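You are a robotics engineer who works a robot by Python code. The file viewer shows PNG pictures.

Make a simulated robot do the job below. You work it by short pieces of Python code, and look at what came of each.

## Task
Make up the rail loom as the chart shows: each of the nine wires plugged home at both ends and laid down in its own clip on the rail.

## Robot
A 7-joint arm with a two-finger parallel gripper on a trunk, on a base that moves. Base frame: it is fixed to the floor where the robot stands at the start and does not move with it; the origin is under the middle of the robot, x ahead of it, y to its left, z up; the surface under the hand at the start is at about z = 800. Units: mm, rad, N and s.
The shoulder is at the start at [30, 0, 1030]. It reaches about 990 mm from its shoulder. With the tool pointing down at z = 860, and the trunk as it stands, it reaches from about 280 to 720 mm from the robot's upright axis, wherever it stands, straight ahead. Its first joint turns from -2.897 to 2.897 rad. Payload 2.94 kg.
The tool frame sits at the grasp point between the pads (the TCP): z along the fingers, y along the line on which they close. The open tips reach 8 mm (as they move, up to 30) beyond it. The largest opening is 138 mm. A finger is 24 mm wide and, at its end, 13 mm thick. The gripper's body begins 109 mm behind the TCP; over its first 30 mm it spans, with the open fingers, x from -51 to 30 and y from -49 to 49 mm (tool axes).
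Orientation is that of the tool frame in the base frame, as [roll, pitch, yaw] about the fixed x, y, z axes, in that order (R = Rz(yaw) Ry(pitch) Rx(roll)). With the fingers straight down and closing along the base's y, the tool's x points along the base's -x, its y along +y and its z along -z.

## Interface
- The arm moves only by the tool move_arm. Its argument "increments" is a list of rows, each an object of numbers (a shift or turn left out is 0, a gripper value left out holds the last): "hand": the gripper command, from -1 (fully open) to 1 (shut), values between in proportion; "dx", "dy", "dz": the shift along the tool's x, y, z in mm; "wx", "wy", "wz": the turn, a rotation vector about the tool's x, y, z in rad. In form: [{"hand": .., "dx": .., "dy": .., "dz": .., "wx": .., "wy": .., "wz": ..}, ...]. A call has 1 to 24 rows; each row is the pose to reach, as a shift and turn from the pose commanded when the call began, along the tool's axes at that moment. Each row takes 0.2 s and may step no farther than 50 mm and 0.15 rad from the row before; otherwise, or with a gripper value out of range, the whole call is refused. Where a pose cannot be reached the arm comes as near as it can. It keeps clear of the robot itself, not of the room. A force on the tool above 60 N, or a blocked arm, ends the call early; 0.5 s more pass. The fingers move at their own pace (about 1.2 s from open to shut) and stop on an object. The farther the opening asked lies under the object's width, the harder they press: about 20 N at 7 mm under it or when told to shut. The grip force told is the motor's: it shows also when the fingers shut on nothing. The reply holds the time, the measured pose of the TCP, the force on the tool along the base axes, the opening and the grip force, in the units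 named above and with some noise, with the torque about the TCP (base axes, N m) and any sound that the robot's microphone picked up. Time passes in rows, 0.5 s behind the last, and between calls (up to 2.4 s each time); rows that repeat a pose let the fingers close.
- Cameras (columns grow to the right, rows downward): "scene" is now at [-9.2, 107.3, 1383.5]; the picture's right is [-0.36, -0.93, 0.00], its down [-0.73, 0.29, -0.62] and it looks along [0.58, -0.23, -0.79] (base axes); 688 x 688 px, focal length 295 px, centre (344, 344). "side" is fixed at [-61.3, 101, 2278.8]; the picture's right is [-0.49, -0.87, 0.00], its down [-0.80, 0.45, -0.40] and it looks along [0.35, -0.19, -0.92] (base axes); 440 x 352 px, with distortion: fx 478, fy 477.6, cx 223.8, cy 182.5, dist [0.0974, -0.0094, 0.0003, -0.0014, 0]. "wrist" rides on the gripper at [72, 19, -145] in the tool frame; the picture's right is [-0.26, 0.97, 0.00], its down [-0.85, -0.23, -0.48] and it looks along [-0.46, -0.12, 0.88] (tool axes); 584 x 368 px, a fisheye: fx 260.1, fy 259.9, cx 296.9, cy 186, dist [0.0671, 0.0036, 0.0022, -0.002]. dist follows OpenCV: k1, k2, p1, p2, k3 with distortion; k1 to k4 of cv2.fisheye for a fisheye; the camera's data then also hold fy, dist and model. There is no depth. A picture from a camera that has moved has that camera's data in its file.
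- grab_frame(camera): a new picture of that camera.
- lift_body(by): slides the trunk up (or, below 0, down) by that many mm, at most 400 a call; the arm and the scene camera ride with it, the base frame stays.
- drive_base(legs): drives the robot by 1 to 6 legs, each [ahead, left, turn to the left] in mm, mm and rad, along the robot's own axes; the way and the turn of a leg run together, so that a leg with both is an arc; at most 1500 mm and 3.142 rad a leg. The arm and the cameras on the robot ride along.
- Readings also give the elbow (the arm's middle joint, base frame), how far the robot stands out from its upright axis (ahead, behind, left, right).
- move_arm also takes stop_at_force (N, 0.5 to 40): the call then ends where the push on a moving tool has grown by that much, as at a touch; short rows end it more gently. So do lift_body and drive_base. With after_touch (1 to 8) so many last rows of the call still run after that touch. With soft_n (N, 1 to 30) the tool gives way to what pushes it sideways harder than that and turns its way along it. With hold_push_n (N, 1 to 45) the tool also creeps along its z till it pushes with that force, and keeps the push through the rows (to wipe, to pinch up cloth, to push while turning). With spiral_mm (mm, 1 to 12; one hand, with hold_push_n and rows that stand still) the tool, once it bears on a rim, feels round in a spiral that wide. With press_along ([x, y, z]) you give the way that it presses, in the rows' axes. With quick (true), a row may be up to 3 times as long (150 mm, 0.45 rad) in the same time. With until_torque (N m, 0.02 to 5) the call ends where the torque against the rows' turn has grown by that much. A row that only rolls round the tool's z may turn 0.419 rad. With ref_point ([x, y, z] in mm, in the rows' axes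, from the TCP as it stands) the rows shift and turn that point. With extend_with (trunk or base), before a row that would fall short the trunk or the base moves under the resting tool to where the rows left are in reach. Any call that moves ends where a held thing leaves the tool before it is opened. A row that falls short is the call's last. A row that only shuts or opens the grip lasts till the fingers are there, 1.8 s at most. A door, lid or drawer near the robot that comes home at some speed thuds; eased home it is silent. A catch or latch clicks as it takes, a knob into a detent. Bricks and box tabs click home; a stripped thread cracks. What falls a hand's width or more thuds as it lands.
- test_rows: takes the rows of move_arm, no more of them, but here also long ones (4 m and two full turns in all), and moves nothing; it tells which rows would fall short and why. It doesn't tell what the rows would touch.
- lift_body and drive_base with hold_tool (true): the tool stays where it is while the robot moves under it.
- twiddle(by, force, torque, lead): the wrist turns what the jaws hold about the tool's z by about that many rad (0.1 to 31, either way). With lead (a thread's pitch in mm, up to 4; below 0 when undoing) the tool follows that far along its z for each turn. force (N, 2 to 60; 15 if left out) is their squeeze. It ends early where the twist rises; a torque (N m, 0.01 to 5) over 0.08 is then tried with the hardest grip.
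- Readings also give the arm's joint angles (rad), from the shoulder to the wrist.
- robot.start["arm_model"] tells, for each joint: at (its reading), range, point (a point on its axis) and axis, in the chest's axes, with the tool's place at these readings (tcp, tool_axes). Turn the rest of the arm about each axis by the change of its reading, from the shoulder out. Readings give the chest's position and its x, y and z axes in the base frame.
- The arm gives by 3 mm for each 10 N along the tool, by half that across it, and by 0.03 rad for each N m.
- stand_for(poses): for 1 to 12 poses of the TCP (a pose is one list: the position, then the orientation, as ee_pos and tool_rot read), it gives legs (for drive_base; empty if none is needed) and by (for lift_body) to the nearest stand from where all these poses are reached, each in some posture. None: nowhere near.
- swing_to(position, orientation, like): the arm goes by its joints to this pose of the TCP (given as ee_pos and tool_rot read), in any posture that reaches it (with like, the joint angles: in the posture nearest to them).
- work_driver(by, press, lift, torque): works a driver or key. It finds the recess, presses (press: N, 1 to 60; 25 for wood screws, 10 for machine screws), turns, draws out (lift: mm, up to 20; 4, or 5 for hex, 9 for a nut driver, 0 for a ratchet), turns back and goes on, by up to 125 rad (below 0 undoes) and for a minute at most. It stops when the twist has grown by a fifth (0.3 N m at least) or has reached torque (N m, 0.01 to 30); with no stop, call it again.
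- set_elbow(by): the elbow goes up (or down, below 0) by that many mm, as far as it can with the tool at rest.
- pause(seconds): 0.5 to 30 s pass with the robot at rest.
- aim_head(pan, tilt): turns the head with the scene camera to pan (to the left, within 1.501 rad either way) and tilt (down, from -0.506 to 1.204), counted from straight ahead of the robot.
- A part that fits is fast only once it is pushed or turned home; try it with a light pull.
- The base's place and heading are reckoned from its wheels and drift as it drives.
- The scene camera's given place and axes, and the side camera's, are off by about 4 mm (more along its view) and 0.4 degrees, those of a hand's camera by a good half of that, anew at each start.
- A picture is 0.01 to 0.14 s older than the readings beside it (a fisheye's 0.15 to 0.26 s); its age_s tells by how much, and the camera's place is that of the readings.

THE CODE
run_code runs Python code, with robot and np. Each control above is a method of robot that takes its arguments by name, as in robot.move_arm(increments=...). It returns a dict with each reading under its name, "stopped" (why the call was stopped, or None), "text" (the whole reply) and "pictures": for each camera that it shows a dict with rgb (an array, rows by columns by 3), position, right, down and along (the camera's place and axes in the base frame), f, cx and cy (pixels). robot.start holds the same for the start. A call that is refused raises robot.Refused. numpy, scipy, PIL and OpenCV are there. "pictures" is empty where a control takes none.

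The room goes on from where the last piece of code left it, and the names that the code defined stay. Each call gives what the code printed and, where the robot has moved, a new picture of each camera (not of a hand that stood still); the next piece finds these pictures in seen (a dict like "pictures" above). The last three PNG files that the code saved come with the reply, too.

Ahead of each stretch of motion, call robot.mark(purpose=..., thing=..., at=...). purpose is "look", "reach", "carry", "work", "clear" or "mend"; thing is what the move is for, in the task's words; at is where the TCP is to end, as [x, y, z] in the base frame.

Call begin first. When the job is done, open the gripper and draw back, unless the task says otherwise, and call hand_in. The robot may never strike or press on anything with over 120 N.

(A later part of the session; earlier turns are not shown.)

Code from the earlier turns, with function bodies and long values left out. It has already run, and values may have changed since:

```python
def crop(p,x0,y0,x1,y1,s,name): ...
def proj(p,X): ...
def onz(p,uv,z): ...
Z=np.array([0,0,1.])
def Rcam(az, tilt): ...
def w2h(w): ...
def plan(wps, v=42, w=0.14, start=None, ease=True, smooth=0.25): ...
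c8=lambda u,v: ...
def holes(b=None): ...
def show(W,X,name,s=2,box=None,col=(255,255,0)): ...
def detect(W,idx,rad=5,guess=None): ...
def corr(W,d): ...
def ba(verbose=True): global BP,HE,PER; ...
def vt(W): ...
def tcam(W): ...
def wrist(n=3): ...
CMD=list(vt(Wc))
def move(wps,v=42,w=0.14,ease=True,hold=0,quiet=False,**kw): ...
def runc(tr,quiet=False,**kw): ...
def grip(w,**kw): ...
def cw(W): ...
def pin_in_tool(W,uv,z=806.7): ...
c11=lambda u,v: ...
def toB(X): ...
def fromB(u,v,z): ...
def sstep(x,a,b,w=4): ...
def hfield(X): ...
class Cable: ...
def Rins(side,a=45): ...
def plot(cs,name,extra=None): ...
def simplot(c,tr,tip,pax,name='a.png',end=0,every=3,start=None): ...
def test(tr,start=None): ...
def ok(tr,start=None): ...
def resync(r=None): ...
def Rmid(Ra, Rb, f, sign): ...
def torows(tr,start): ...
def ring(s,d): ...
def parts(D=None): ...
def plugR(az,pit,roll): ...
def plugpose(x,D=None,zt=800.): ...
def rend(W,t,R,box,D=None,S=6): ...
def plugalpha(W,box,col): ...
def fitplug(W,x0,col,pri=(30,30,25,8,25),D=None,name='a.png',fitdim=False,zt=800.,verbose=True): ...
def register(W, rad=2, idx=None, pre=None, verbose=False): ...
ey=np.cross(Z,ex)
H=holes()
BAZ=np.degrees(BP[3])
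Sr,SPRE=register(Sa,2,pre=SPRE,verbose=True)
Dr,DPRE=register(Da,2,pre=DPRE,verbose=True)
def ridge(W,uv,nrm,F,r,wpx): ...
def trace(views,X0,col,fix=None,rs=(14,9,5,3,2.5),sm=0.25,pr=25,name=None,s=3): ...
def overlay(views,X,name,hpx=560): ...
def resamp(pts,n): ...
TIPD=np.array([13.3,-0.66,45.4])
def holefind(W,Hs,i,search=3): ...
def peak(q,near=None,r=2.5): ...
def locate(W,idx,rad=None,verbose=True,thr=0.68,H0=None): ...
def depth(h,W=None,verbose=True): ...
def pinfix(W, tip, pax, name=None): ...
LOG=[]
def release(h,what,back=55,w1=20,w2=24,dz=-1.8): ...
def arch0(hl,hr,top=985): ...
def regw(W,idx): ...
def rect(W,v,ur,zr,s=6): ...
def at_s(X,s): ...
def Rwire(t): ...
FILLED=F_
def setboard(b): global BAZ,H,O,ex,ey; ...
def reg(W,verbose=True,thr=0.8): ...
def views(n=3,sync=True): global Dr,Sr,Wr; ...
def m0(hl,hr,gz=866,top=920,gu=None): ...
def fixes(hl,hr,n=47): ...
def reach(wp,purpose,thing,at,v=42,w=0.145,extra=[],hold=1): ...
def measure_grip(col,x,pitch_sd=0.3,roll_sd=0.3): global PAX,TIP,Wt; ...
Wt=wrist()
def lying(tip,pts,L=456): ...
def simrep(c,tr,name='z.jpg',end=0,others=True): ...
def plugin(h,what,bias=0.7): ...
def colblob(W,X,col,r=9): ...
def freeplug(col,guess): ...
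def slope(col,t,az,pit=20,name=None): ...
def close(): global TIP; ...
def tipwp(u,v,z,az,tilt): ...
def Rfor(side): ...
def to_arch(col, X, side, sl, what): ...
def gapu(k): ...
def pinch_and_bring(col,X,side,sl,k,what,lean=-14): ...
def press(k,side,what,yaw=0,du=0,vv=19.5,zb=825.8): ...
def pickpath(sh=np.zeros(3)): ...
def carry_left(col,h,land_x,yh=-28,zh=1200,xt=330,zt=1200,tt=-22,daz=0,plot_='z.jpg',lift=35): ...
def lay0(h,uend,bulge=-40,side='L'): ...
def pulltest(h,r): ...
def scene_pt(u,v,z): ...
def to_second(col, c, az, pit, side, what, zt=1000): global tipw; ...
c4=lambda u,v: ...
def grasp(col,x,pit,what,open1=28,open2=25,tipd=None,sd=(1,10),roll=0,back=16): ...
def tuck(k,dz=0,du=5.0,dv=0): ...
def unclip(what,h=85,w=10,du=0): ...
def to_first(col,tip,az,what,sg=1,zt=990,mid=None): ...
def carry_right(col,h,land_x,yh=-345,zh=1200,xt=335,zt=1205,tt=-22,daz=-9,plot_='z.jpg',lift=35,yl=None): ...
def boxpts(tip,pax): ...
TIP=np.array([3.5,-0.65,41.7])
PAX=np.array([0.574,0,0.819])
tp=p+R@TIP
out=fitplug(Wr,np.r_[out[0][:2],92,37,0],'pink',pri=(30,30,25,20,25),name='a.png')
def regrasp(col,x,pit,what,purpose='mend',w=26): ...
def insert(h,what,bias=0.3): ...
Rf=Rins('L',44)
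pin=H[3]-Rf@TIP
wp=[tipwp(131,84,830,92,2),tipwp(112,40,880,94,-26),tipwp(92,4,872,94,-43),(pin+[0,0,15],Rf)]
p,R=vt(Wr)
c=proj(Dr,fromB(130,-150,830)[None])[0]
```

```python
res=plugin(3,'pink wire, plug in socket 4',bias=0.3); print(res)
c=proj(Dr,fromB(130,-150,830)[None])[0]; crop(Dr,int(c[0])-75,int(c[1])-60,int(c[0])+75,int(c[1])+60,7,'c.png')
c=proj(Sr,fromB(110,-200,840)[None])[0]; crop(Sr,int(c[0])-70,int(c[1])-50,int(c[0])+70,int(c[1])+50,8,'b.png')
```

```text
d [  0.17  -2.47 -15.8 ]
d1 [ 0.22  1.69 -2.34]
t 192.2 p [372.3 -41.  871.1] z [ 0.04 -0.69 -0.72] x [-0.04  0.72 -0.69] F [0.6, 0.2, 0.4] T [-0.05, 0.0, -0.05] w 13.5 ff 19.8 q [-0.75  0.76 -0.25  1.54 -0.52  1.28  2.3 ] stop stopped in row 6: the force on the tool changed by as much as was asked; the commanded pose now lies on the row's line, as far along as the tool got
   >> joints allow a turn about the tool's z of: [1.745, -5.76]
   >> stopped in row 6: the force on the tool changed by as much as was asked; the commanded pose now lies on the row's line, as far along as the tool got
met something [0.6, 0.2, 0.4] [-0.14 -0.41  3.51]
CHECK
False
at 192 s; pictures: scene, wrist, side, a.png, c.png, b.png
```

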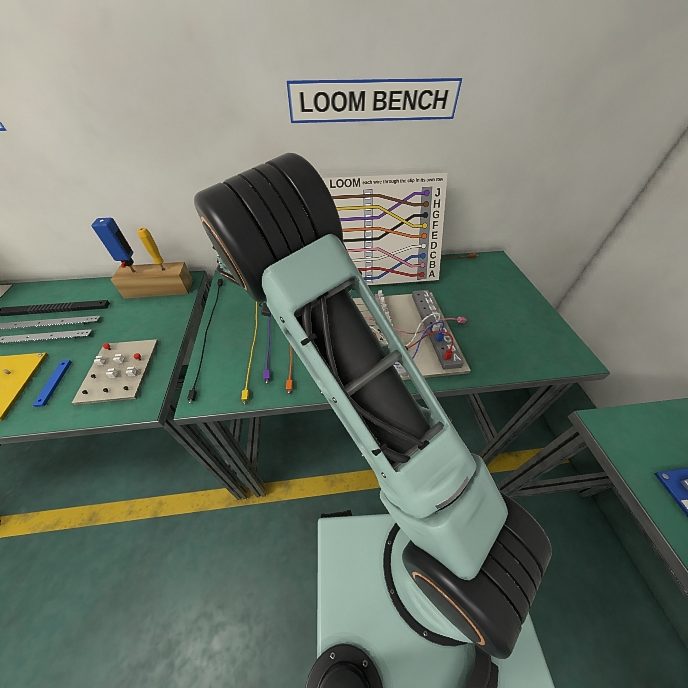

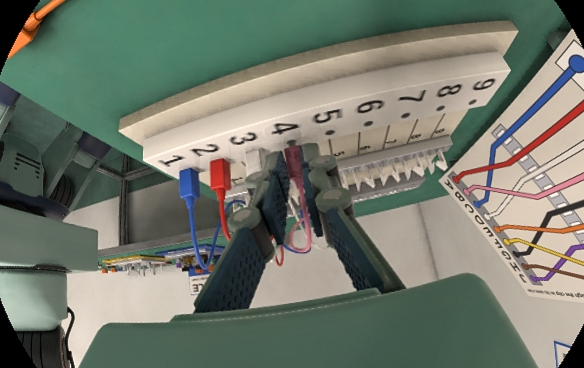

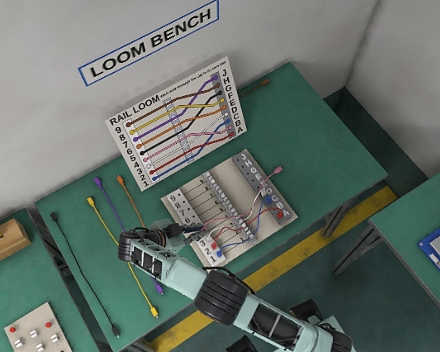

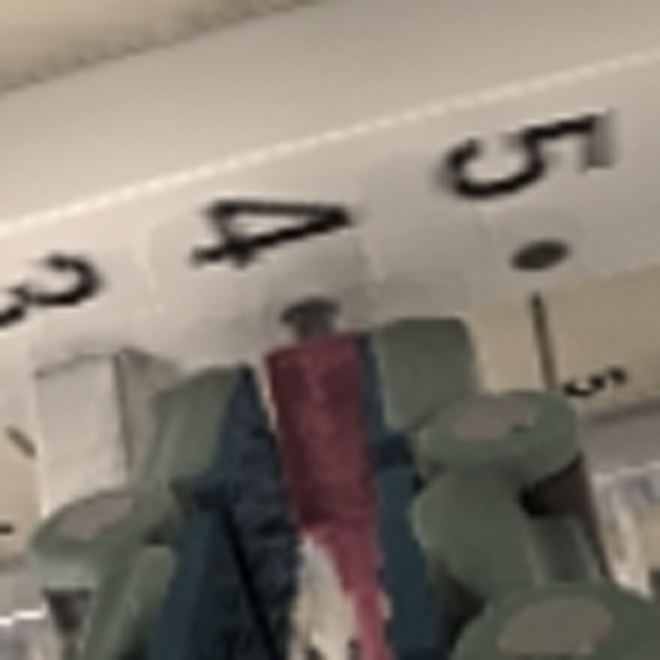

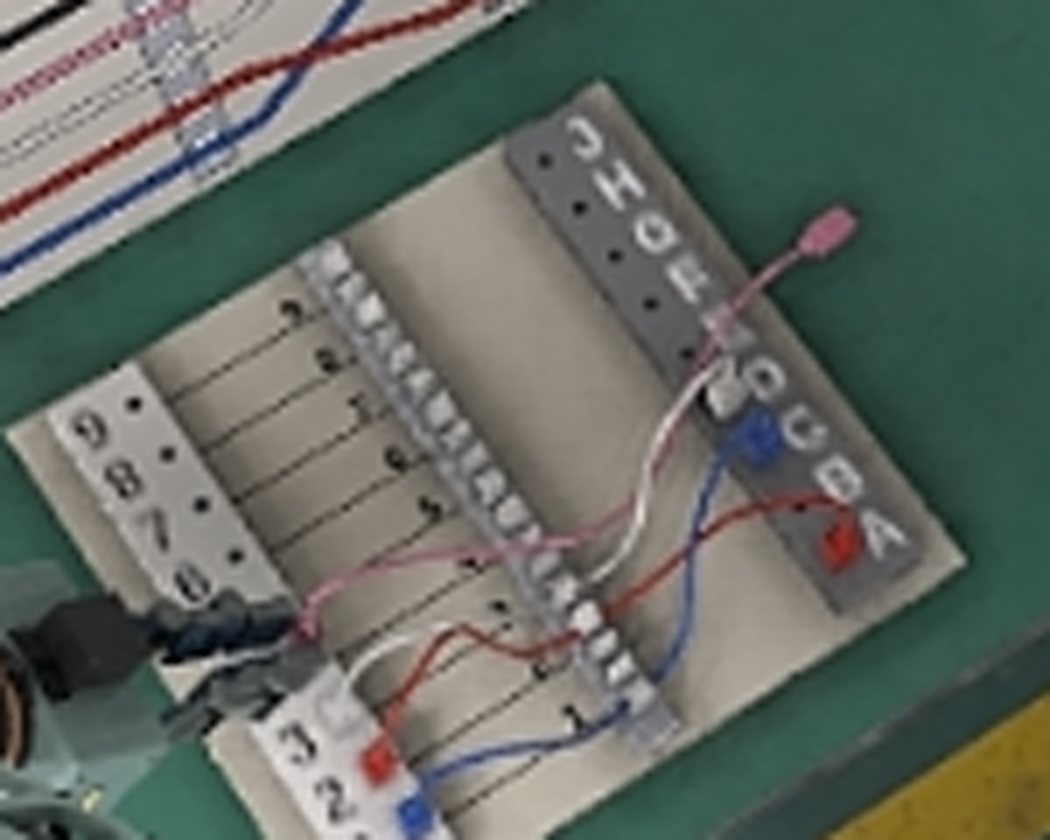

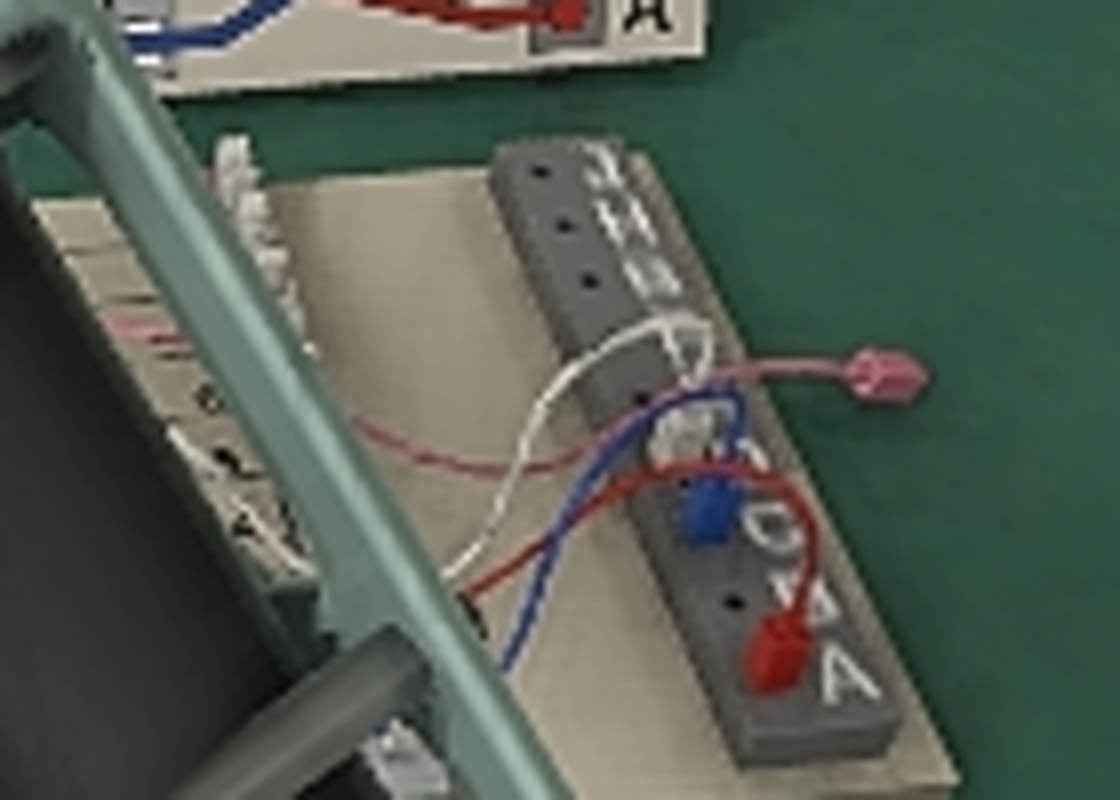

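```python
def presshome(h,what,d,dep):
    m=CMD[0]+dep*Z; R=CMD[1]
    r=runc([(m+z*Z,R,0) for z in (-5.5,-7.5,-9.5,-12,-14.3,-16.5)],stop_at_force=22); snap='snap' in r['text']; W=wrist(3); d2=depth(h,W,verbose=False); print('snap',snap,'depth',d2); LOG.append((h,d,d2,snap))
    crop(W,240,90,350,200,6,'a.png'); return snap,d2,r
def insert(h,what,bias=0.3):
    W=wrist(4); CMD[0],CMD[1]=vt(W); d=depth(h,W,verbose=False); R=CMD[1]; inw=R[:,2]*[1,1,0]; inw/=np.linalg.norm(inw); d=d-bias*inw; print('d',d)
    m=CMD[0]+d
    robot.mark(purpose='work',thing=what,at=(m-9*Z).round().tolist())
    tr=plan([(m+(4.2+0.45*(-d[2]-4.2))*Z-d*[.2,.2,0],R),(m+4.2*Z,R)],start=tuple(CMD),v=5,ease=False); r=runc(tr+[tr[-1]],quiet=True)
    W=wrist(4); d1=depth(h,W,verbose=False)-bias*inw; print('d1',d1)
    if np.linalg.norm(d1[:2])>4: print('far off'); return False,d1,r
    m=CMD[0]+d1*[0.9,0.9,1]
    r=runc([(m+z*Z-d1*[f,f,0],R,0) for z,f in ((2.2,0.1),(1,0),(-0.4,0),(-1.8,0),(-3.2,0))],stop_at_force=7,quiet=True)
    W=wrist(3); d2=depth(h,W,verbose=False); print('in',r['ft_force'],d2)
    if d2[2]<2.0 or np.linalg.norm(d2[:2])>1.6: crop(W,240,90,350,200,6,'a.png'); print('met something'); return False,d2,r
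    return presshome(h,what,d,d2[2] if r['stopped'] else 3.2)
def finish(h,what,snap,d2,r):
    if snap and d2[2]>8:
        r,d=pulltest(h,r)
        if d[2]>d2[2]-1.2 and r['ft_force'][2]<-2: release(h,what); views(); return True
    print('CHECK'); return False
def plugin(h,what,bias=0.3): return finish(h,what,*insert(h,what,bias))
what='pink wire, plug in socket 4'
print(finish(3,what,*presshome(3,what,None,3.5)))
c=proj(Dr,fromB(130,-150,830)[None])[0]; crop(Dr,int(c[0])-75,int(c[1])-60,int(c[0])+75,int(c[1])+60,7,'c.png')
crop(Wr,215,95,345,185,8,'b.png')
```

```text
t 193.7 p [373.9 -40.7 865.7] z [ 0.05 -0.7  -0.71] x [-0.04  0.71 -0.7 ] F [0.4, 0.7, 16.7] T [-0.4, 0.04, -0.04] w 13.5 ff 19.7 q [-0.76  0.78 -0.26  1.54 -0.52  1.28  2.32] stop None
   >> joints allow a turn about the tool's z of: [1.745, -5.76]
   >> heard: snap
   vt [372.17 -39.94 865.43] err [0.18 0.29 7.12] rot err mrad [-18.  -8.   2.]
snap True depth [-0.36 -0.81  8.41]
pull [-0.4, 0.6, -6.3] depth [-0.2  -1.53  8.08]
t 196.5 p [369.4  -4.  904.2] z [ 0.04 -0.69 -0.72] x [-0.04  0.72 -0.69] F [0.2, -0.1, -0.7] T [-0.01, 0.04, -0.01] w 24.3 ff 0.0 q [-0.79  0.75 -0.24  1.45 -0.49  1.4   2.28] stop None
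   >> joints allow a turn about the tool's z of: [1.745, -5.585]
   vt [370.57  -1.96 903.93] err [ 0.78  0.3  -2.01] rot err mrad [ 0. -4.  3.]
reg [4, 5, 6, 7, 8, 16, 17] [-1.89  0.47 -0.25] [ 1.45  1.8  -0.92] [0.1 0.1 0.1 0.  0.1 0.1 0.2]
True
at 197 s; pictures: scene, wrist, side, a.png, c.png, b.png
```

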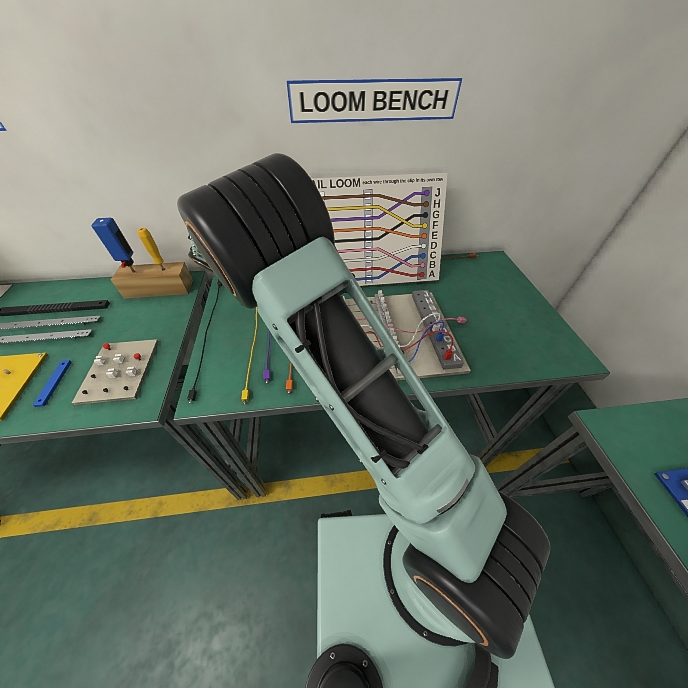

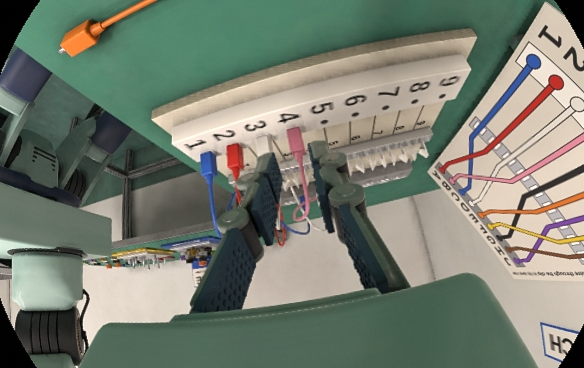

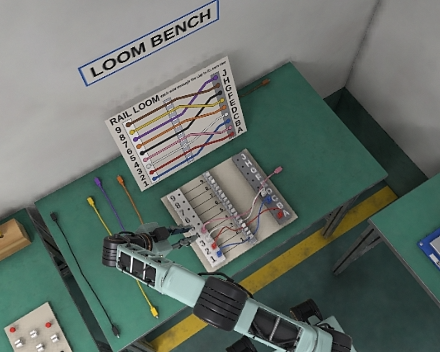

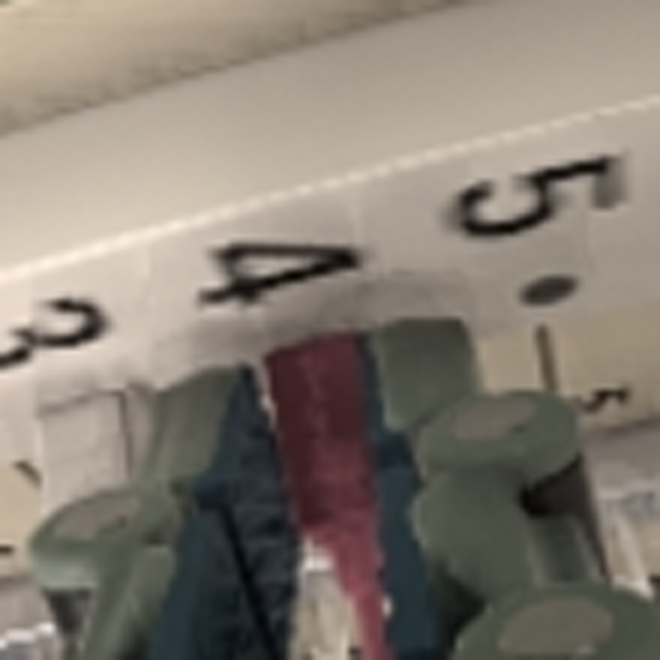

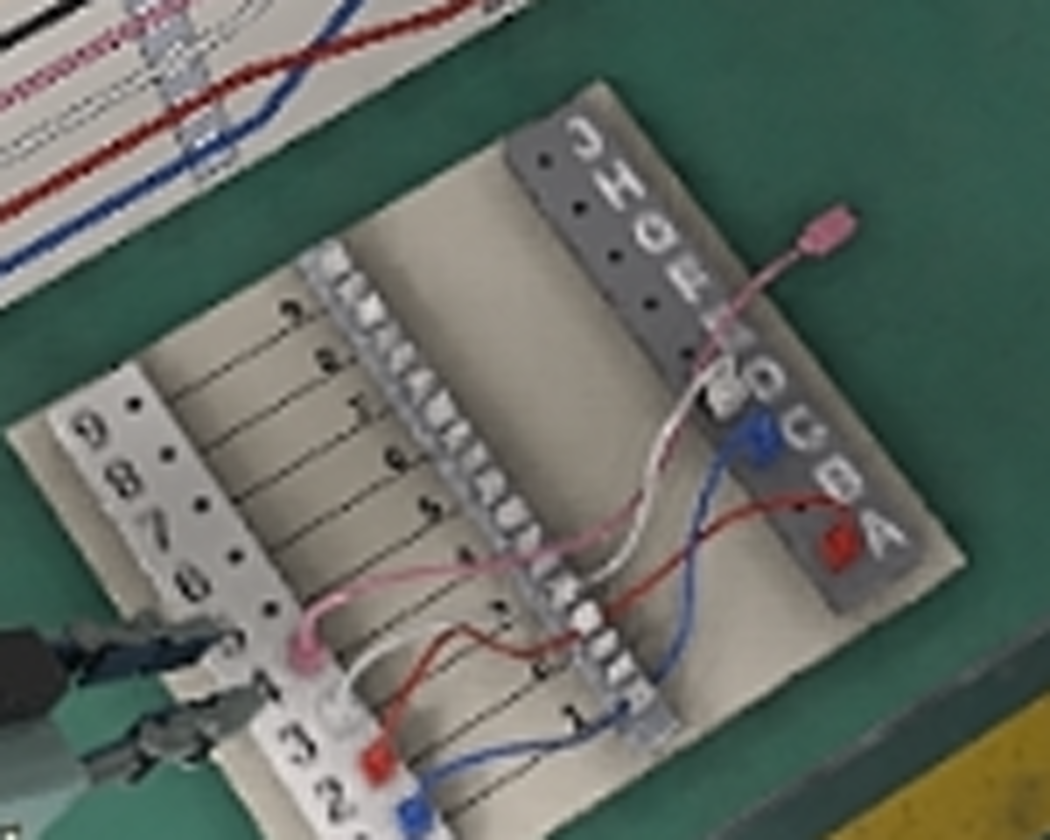

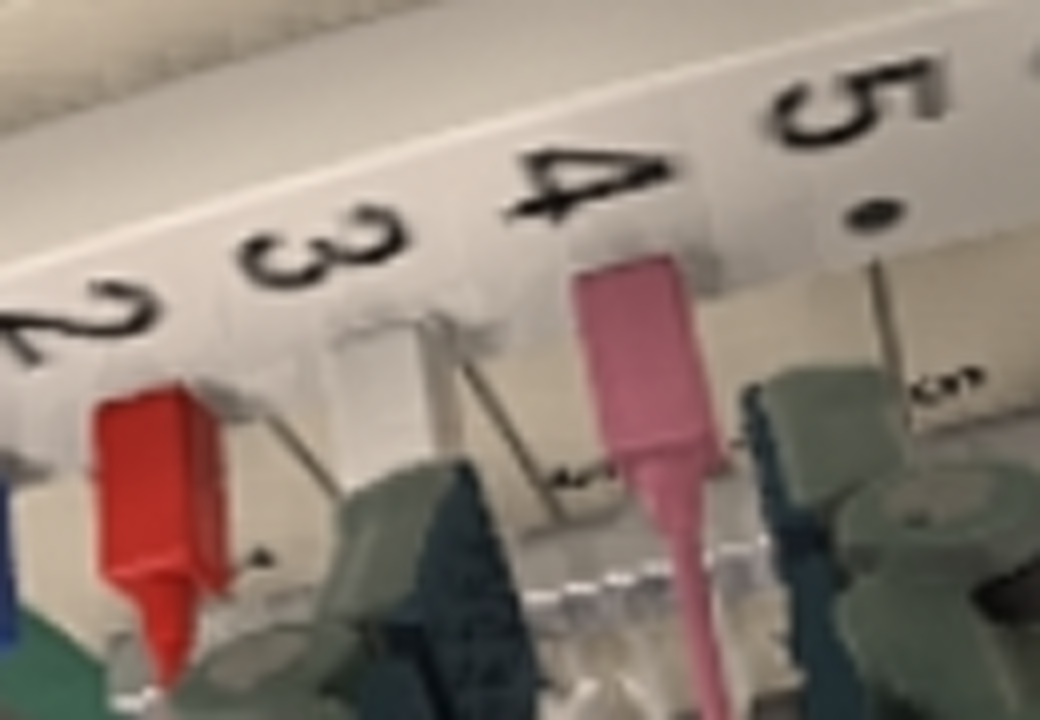

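```python
c=freeplug('pink',fromB(150,-312,813)); print(toB(c))
X0=resamp([H[3]-9*Z,H[3]+12*Z,H[3]+33*Z,fromB(90,-12,893),fromB(86,-55,885),fromB(80,-115,850),fromB(85,-165,828),fromB(110,-220,833),fromB(130,-267,833),c,c+plugR(282,24,0)@[21,0,0]],61)
X,cnt=trace([Sr,Dr],X0,'pink',fix={0:H[3]-9*Z},rs=(12,8,5,3,2.5),name='a.png'); print(toB(X)[::3].round().tolist())
d=X[-3]-X[-8]; print(np.degrees(np.arctan2(d[1],d[0]))%360, np.degrees(np.arctan2(-d[2],np.hypot(d[0],d[1]))))
```

```text
plug centre scene [ 445.78 -385.48  813.  ] side [ 447.6  -385.42  813.  ]
[[ 140.03 -327.3   813.  ]]
[[90.0, -0.0, 822.0], [90.0, -2.0, 843.0], [90.0, -3.0, 865.0], [89.0, -9.0, 888.0], [86.0, -28.0, 901.0], [79.0, -50.0, 900.0], [70.0, -72.0, 896.0], [63.0, -95.0, 890.0], [58.0, -117.0, 882.0], [58.0, -137.0, 873.0], [62.0, -156.0, 863.0], [71.0, -173.0, 854.0], [82.0, -190.0, 847.0], [95.0, -206.0, 844.0], [106.0, -224.0, 841.0], [117.0, -243.0, 838.0], [127.0, -264.0, 834.0], [134.0, -285.0, 828.0], [138.0, -306.0, 820.0], [141.0, -325.0, 811.0], [146.0, -344.0, 804.0]]
284.0800972518423 23.96502710220168
at 197 s; pictures: a.png
```

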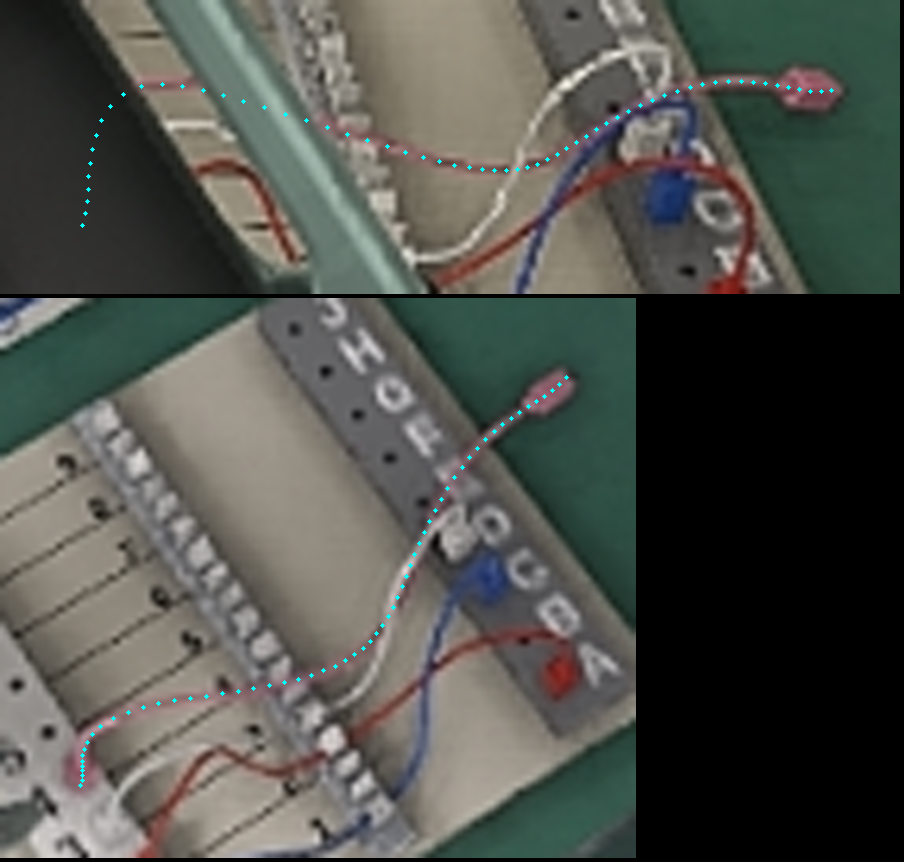

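```python
out=to_second('pink',c,283,24,'R','pink wire, second plug'); print(toB(out[0]))
```

```text
t 202.6 p [ 438.  -361.4  890.6] z [ 0.08 -0.35 -0.93] x [ 0.2  -0.91  0.36] F [-0.5, 0.0, -0.8] T [0.0, -0.01, -0.01] w 34.0 ff 0.1 q [ 0.33  0.58  0.17  1.6  -0.56  0.9  -1.65] stop None
   >> joints allow a turn about the tool's z of: [5.76, -1.571]
   vt [ 439.48 -359.58  892.02] err [-0.56  0.    5.13] rot err mrad [-1.  2. -7.]
reg [10, 13, 14, 15, 17] [ 0.15 -0.11  0.03] [0.29 0.2  1.49] [0.1 0.1 0.2 0.2 0.1]
plug tip [ 453.82 -407.38  801.64] az,pitch,roll [283.78  23.81   0.43] dims [] cost 0.22
[[ 145.61 -349.68  801.64]]
at 203 s; pictures: scene, wrist, side, a.png, b.png
```

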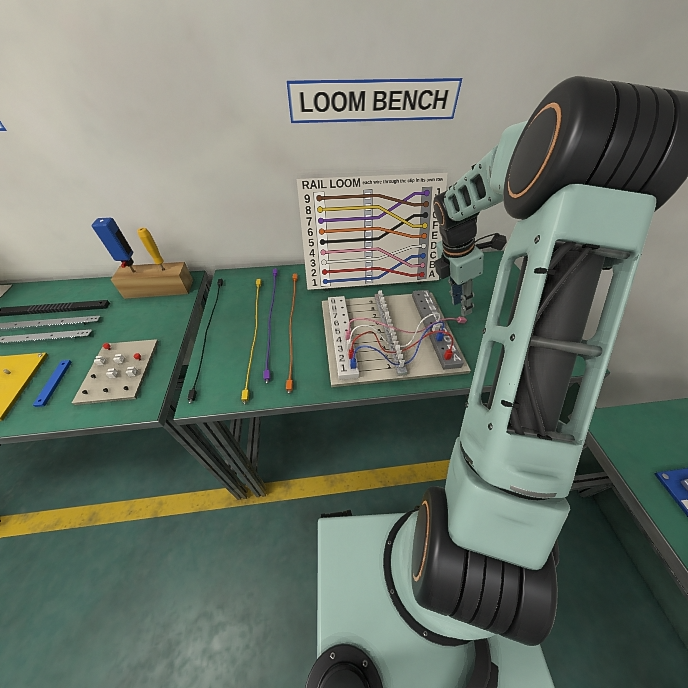

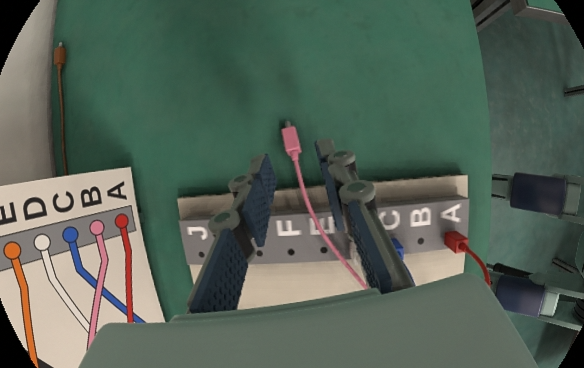

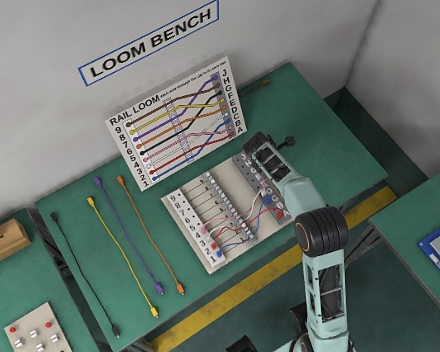

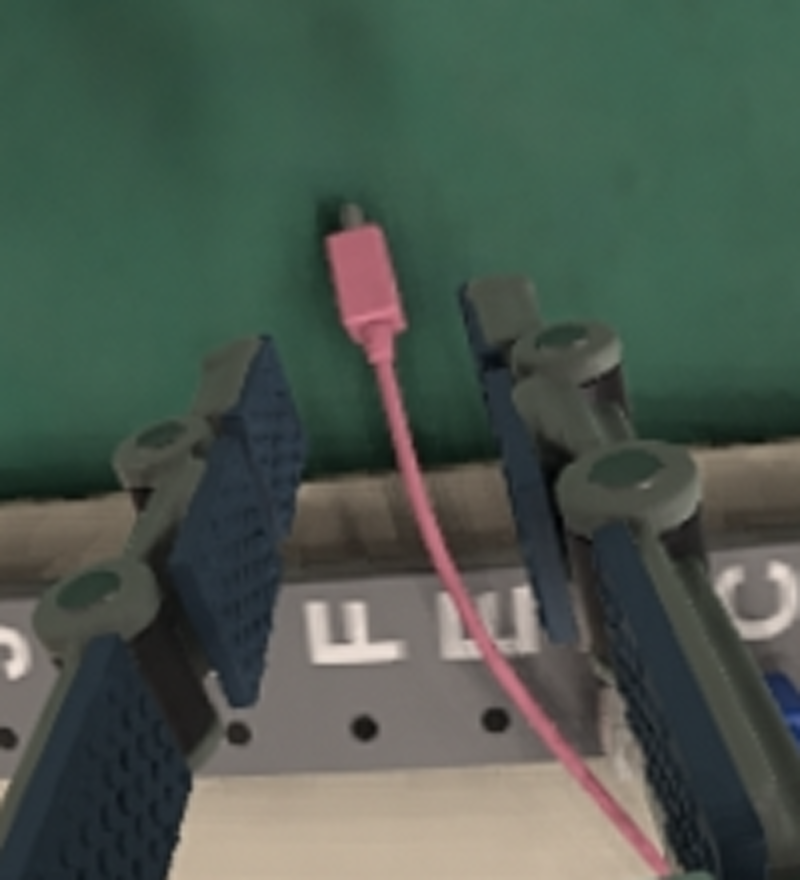

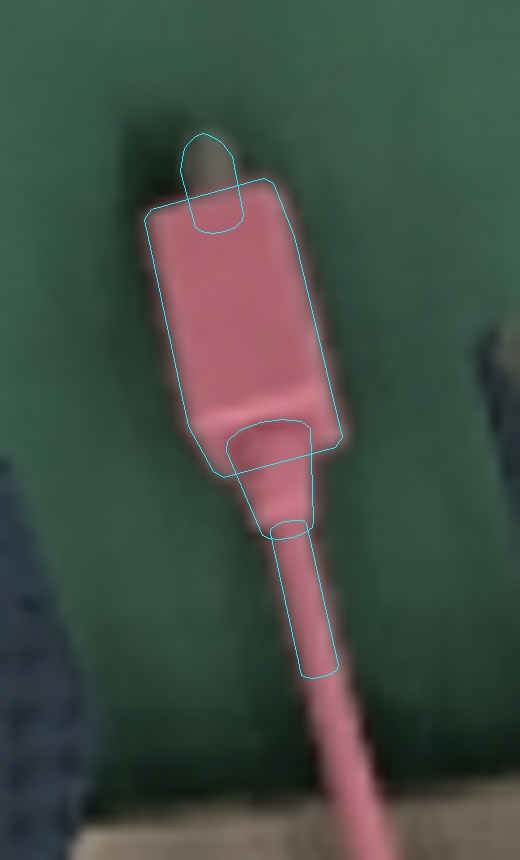

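```python
crop(Wr,30,25,110,185,6,'c.png'); print('brown',[onz(Wr,np.array(uv,float),z).round() for uv,z in [((60,44),806),((61,56),806),((62,70),803),((63,100),802),((63,140),802),((66,172),802)]])
def gripok(): return 39.8<TIP@[.707,0,.707]<44 and TIP@[.707,0,-.707]>-27.5
x=grasp('pink',out[2],24,'pink wire, second plug')
if x is not None and gripok(): r=close(); print(TIP,PAX)
```

```text
brown [array([ 772., -549.,  806.]), array([ 767., -530.,  806.]), array([ 766., -510.,  803.]), array([ 762., -467.,  802.]), array([ 764., -411.,  802.]), array([ 762., -367.,  802.])]
plug tip [ 453.83 -407.38  801.6 ] az,pitch,roll [283.78  23.99   0.42] dims [] cost 0.22
apex [[164.0, -317.0, 807.0], [151.0, -319.0, 807.0], [129.0, -323.0, 807.0], [116.0, -325.0, 807.0]]
t 204.0 p [ 446.3 -382.3  837.1] z [ 0.09 -0.35 -0.93] x [ 0.21 -0.91  0.36] F [-0.7, -0.3, -0.6] T [0.0, 0.02, -0.01] w 24.5 ff 0.1 q [ 0.35  0.68  0.14  1.6  -0.6   0.78 -1.63] stop None
   >> joints allow a turn about the tool's z of: [5.76, -1.571]
   vt [ 447.56 -379.99  837.62] err [ 1.21 -0.32 -1.59] rot err mrad [-0. -9. -9.]
plug tip [ 453.85 -407.11  802.08] az,pitch,roll [283.98  23.33   4.58] dims [] cost 0.25
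tip in tool [13.39 -1.26 43.29] axis [ 0.72 -0.    0.7 ] along 40.070570387533245 across -21.13927604125822
t 204.8 p [ 446.2 -382.5  837.4] z [ 0.09 -0.35 -0.93] x [ 0.22 -0.91  0.36] F [-0.2, -0.6, 0.4] T [-0.02, 0.0, -0.01] w 13.0 ff 19.3 q [ 0.35  0.68  0.14  1.6  -0.6   0.78 -1.64] stop None
   >> mean force: [-0.02, -0.15, 0.52]
   >> joints allow a turn about the tool's z of: [5.76, -1.571]
   vt [ 447.19 -380.62  838.53] err [ 0.83 -0.94 -0.69] rot err mrad [ 1. -8. -3.]
pin px shift along,across 0.0 0.2 width px 7.6 -> [13.38 -0.45 43.3 ]
[13.38 -0.45 43.3 ] [0.72 0.   0.7 ]
at 205 s; pictures: scene, wrist, side, c.png, b.png
```

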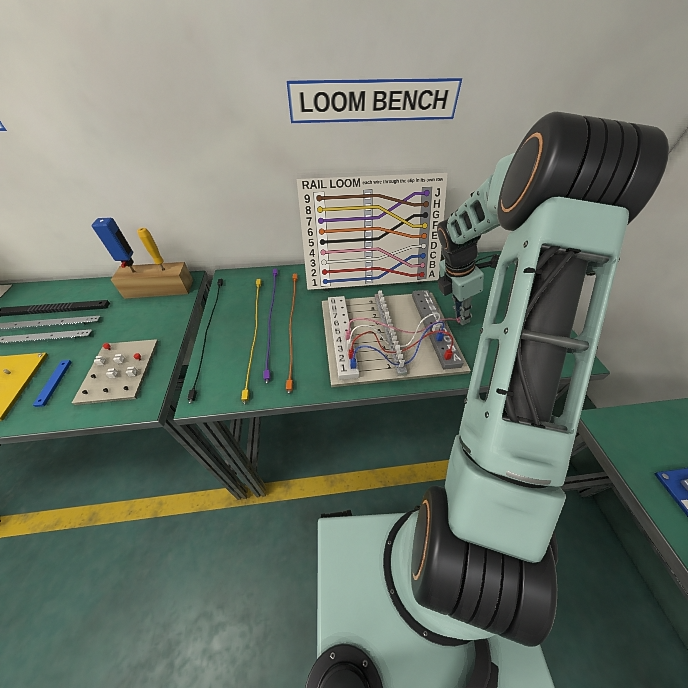

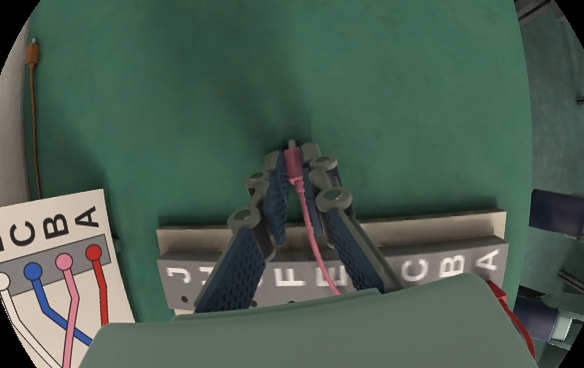

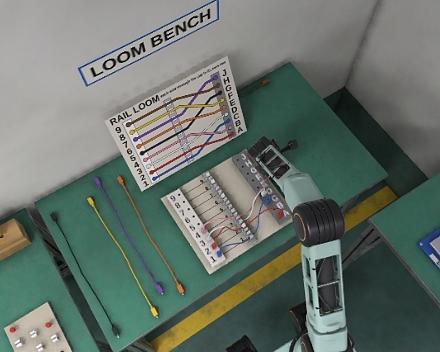

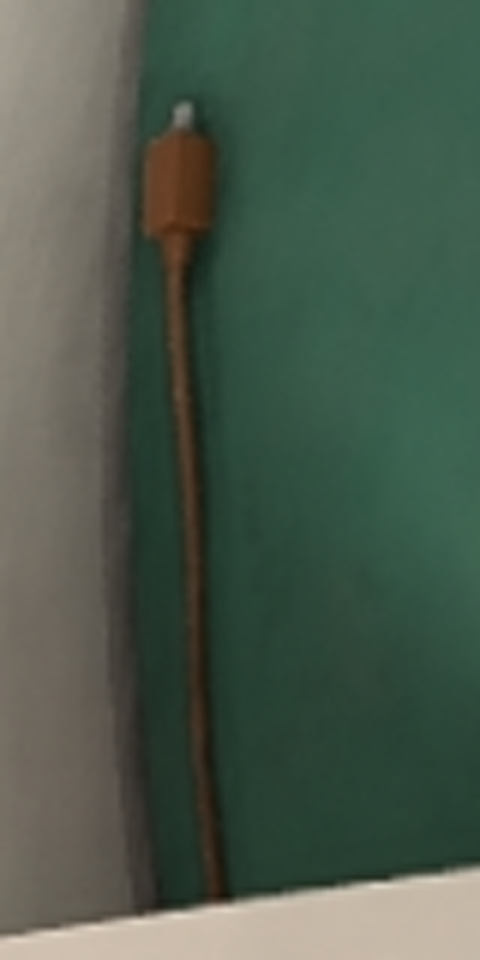

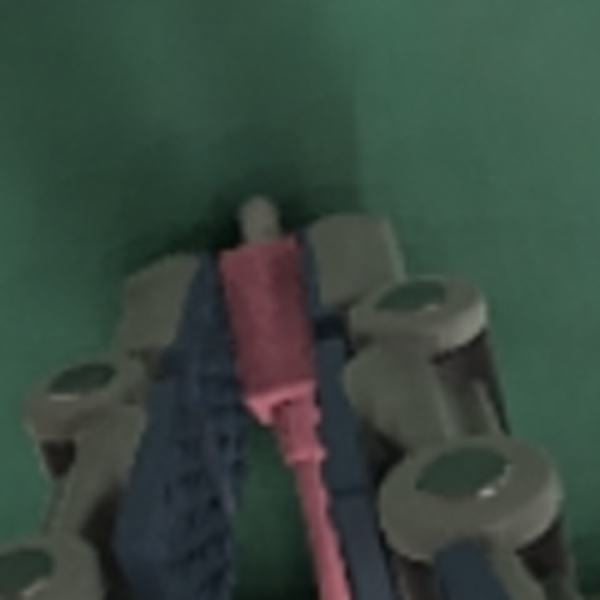

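```python
Rf=Rins('R',45); pin=H[10]-Rf@TIP
wp=[tipwp(176,-353,846,284,19),tipwp(172,-322,950,282,0),tipwp(105,-278,992,276,-26),tipwp(38,-241,938,BAZ+270,-42),(pin+[0,0,40],Rf),(pin+[0,0,16],Rf)]
for w_ in wp:
    t=w_[0]+w_[1]@TIP; print(toB(t), np.linalg.norm(t-H[3]).round())
r=reach(wp,'carry','pink wire, second plug to socket B',pin+16*Z,v=34,w=0.12,extra=[(pin-15*Z,Rf,0)])
if r:
    views(); print(depth(10))
    p,R=vt(Wr); show(Wr,np.array([p+R@TIP,p+R@(TIP-9.4*PAX),p+R@(TIP-33.4*PAX)]),'a.png',6,(215,95,375,225))
    c=proj(Sr,fromB(70,-120,880)[None])[0]; crop(Sr,int(c[0])-90,int(c[1])-70,int(c[0])+90,int(c[1])+60,6,'b.png')
```

```text
[[ 176. -353.  846.]] 364.0
[[ 172. -322.  950.]] 353.0
[[ 105. -278.  992.]] 322.0
[[  38. -241.  938.]] 269.0
[[  30.  -230.   870.7]] 241.0
[[  30.  -230.   846.7]] 238.0
t 208.5 p [ 330.  -314.6  884.7] z [-0.04  0.7  -0.71] x [ 0.05 -0.71 -0.71] F [-0.4, 0.6, -0.9] T [-0.02, 0.0, 0.0] w 13.0 ff 19.5 q [ 0.99  0.81  0.49  1.49  0.27  1.4  -2.3 ] stop None
   >> joints allow a turn about the tool's z of: [5.76, -1.745]
   vt [ 330.58 -314.46  886.45] err [-0.55  2.8  -0.33] rot err mrad [-4. -5. -1.]
reg [7, 8, 10, 13, 14, 15, 16, 17] [-1.01 -3.31 -0.72] [-4.9   1.09  1.01] [0.3 0.2 0.1 0.2 0.1 0.1 0.2 0.1]
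board shift [1.33 0.9  2.11] rot mrad [-0.12  1.81 -5.55] res {10: 0.1, 13: 0.1, 14: 0.1, 15: 0.1, 16: 0.2, 17: 0.1}
[  1.59  -1.04 -13.24]
at 209 s; pictures: scene, wrist, side, a.png, b.png
```

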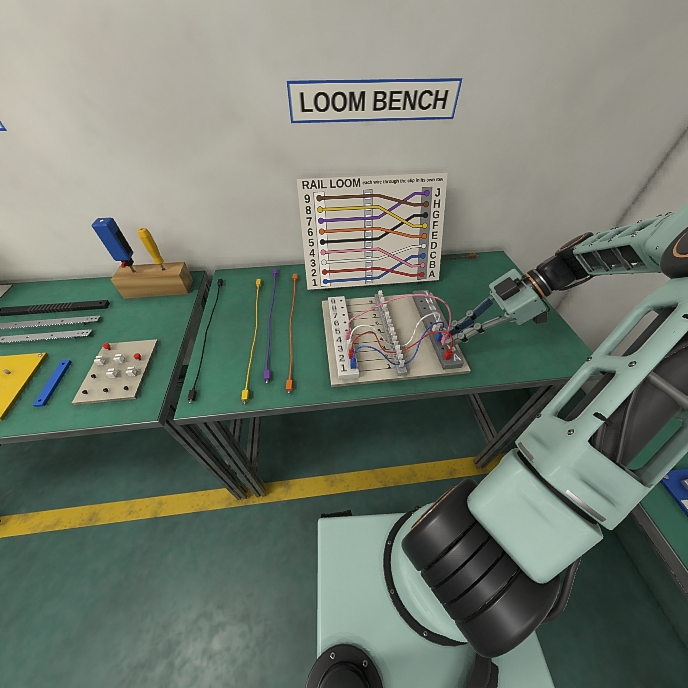

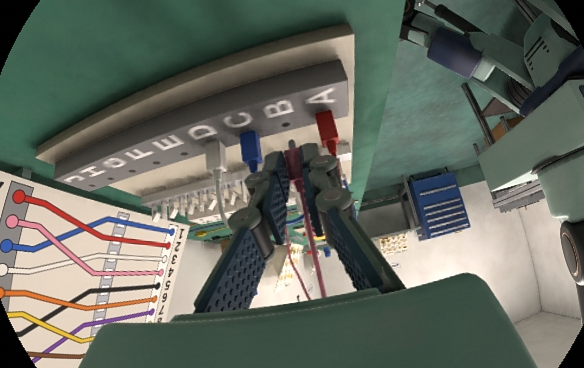

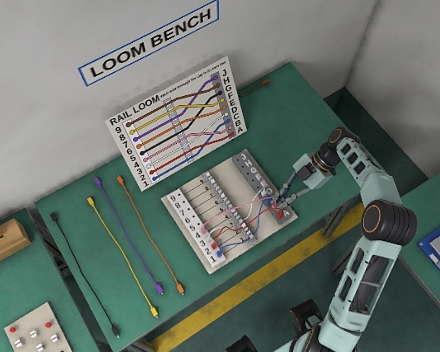

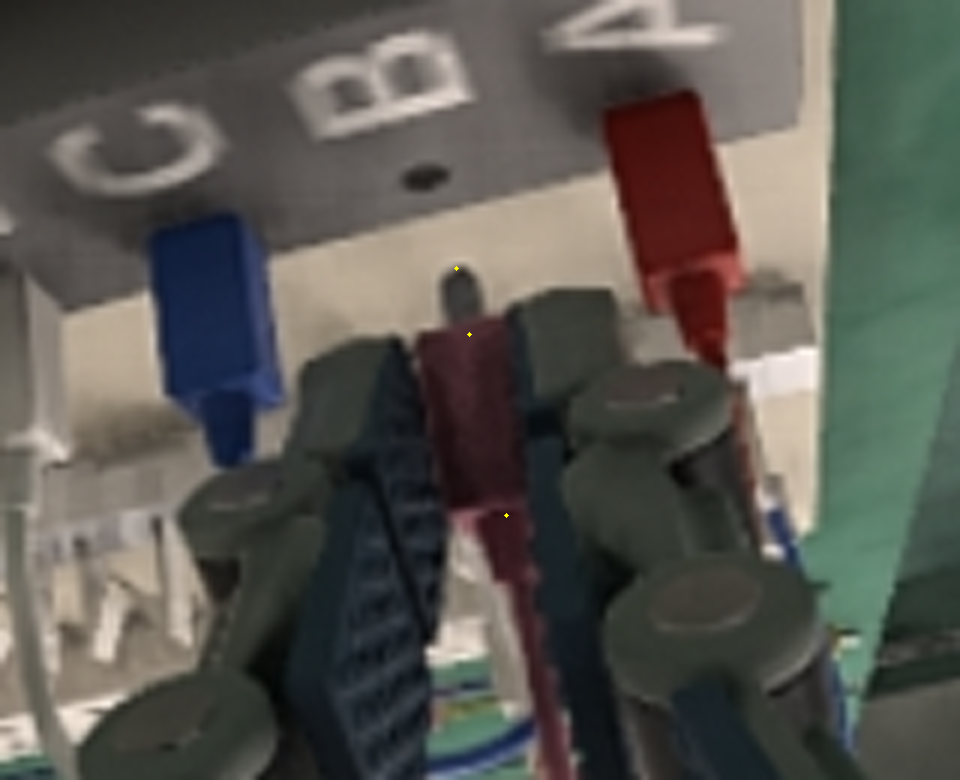

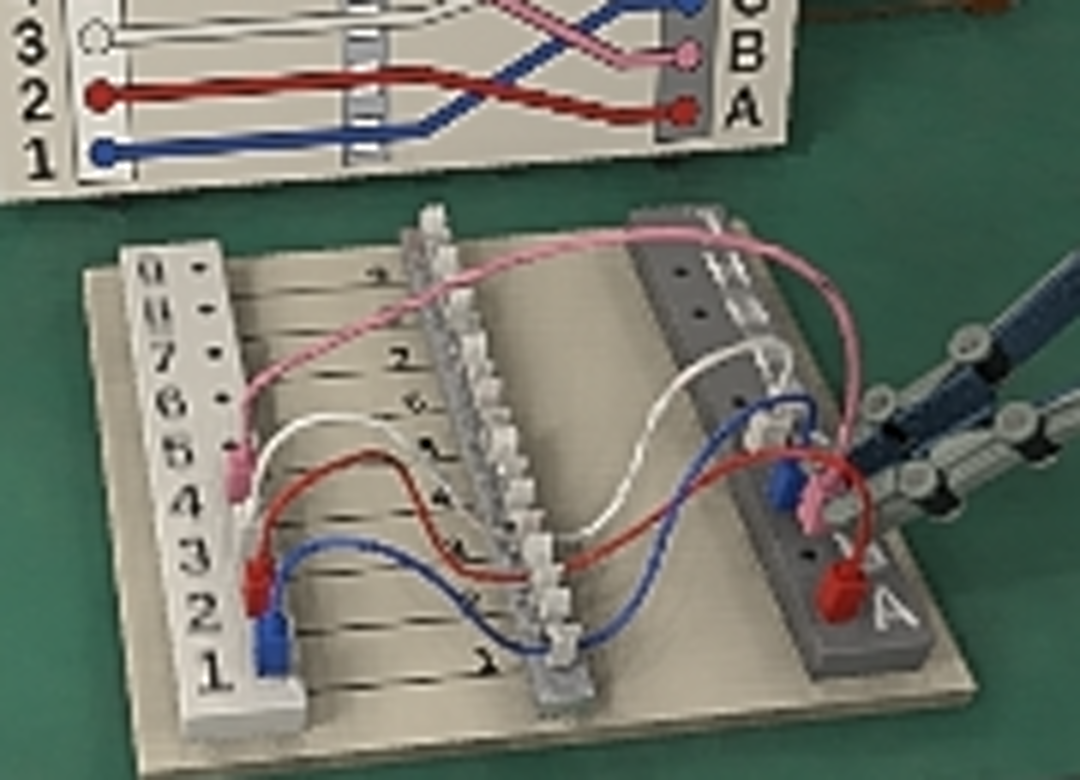

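```python
def finish(h,what,snap,d2,r):
    if snap and d2[2]>7.8:
        r,d=pulltest(h,r)
        if d[2]>d2[2]-1.2 and r['ft_force'][2]<-2:
            tight=(h-1 in FILLED and h+1 in FILLED)
            release(h,what,w1=18 if tight else 19.5,w2=23); views(); return True
    print('CHECK'); return False
print(plugin(10,'pink wire, plug in socket B'))
crop(Wr,215,95,375,205,6,'b.png')
c=proj(Sr,fromB(70,-120,880)[None])[0]; crop(Sr,int(c[0])-90,int(c[1])-70,int(c[0])+90,int(c[1])+60,6,'c.png')
```

```text
d [  1.61  -1.33 -13.25]
d1 [-0.86  1.63 -4.92]
in [-1.5, -2.1, 3.4] [-0.46 -0.55  2.31]
t 212.4 p [ 331.6 -318.4  862.4] z [-0.05  0.71 -0.7 ] x [ 0.05 -0.7  -0.71] F [-2.3, -4.0, 19.7] T [0.42, 0.14, 0.08] w 13.0 ff 19.2 q [ 0.98  0.87  0.48  1.47  0.26  1.38 -2.32] stop None
   >> joints allow a turn about the tool's z of: [5.934, -1.571]
   >> heard: snap
   vt [ 332.45 -317.09  861.69] err [ 1.03 -2.77  5.71] rot err mrad [13.  1. -1.]
snap True depth [-0.5  -0.04  9.41]
pull [0.4, -1.6, -4.8] depth [-0.51  0.07  9.43]
t 214.9 p [ 332.5 -353.1  901.4] z [-0.05  0.7  -0.71] x [ 0.05 -0.71 -0.7 ] F [0.4, -0.5, 0.1] T [0.01, -0.04, 0.0] w 22.6 ff 0.0 q [ 1.    0.85  0.48  1.35  0.24  1.52 -2.3 ] stop None
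   >> joints allow a turn about the tool's z of: [5.76, -1.571]
   vt [ 333.8  -353.85  901.89] err [-0.1  -0.9  -1.07] rot err mrad [ 0.  2. -1.]
reg [8, 13, 14, 15, 16, 17] [-0.47  0.06 -0.72] [ 4.51 -0.37  0.07] [0.1 0.  0.  0.1 0.  0.1]
True
at 215 s; pictures: scene, wrist, side, a.png, b.png, c.png
```

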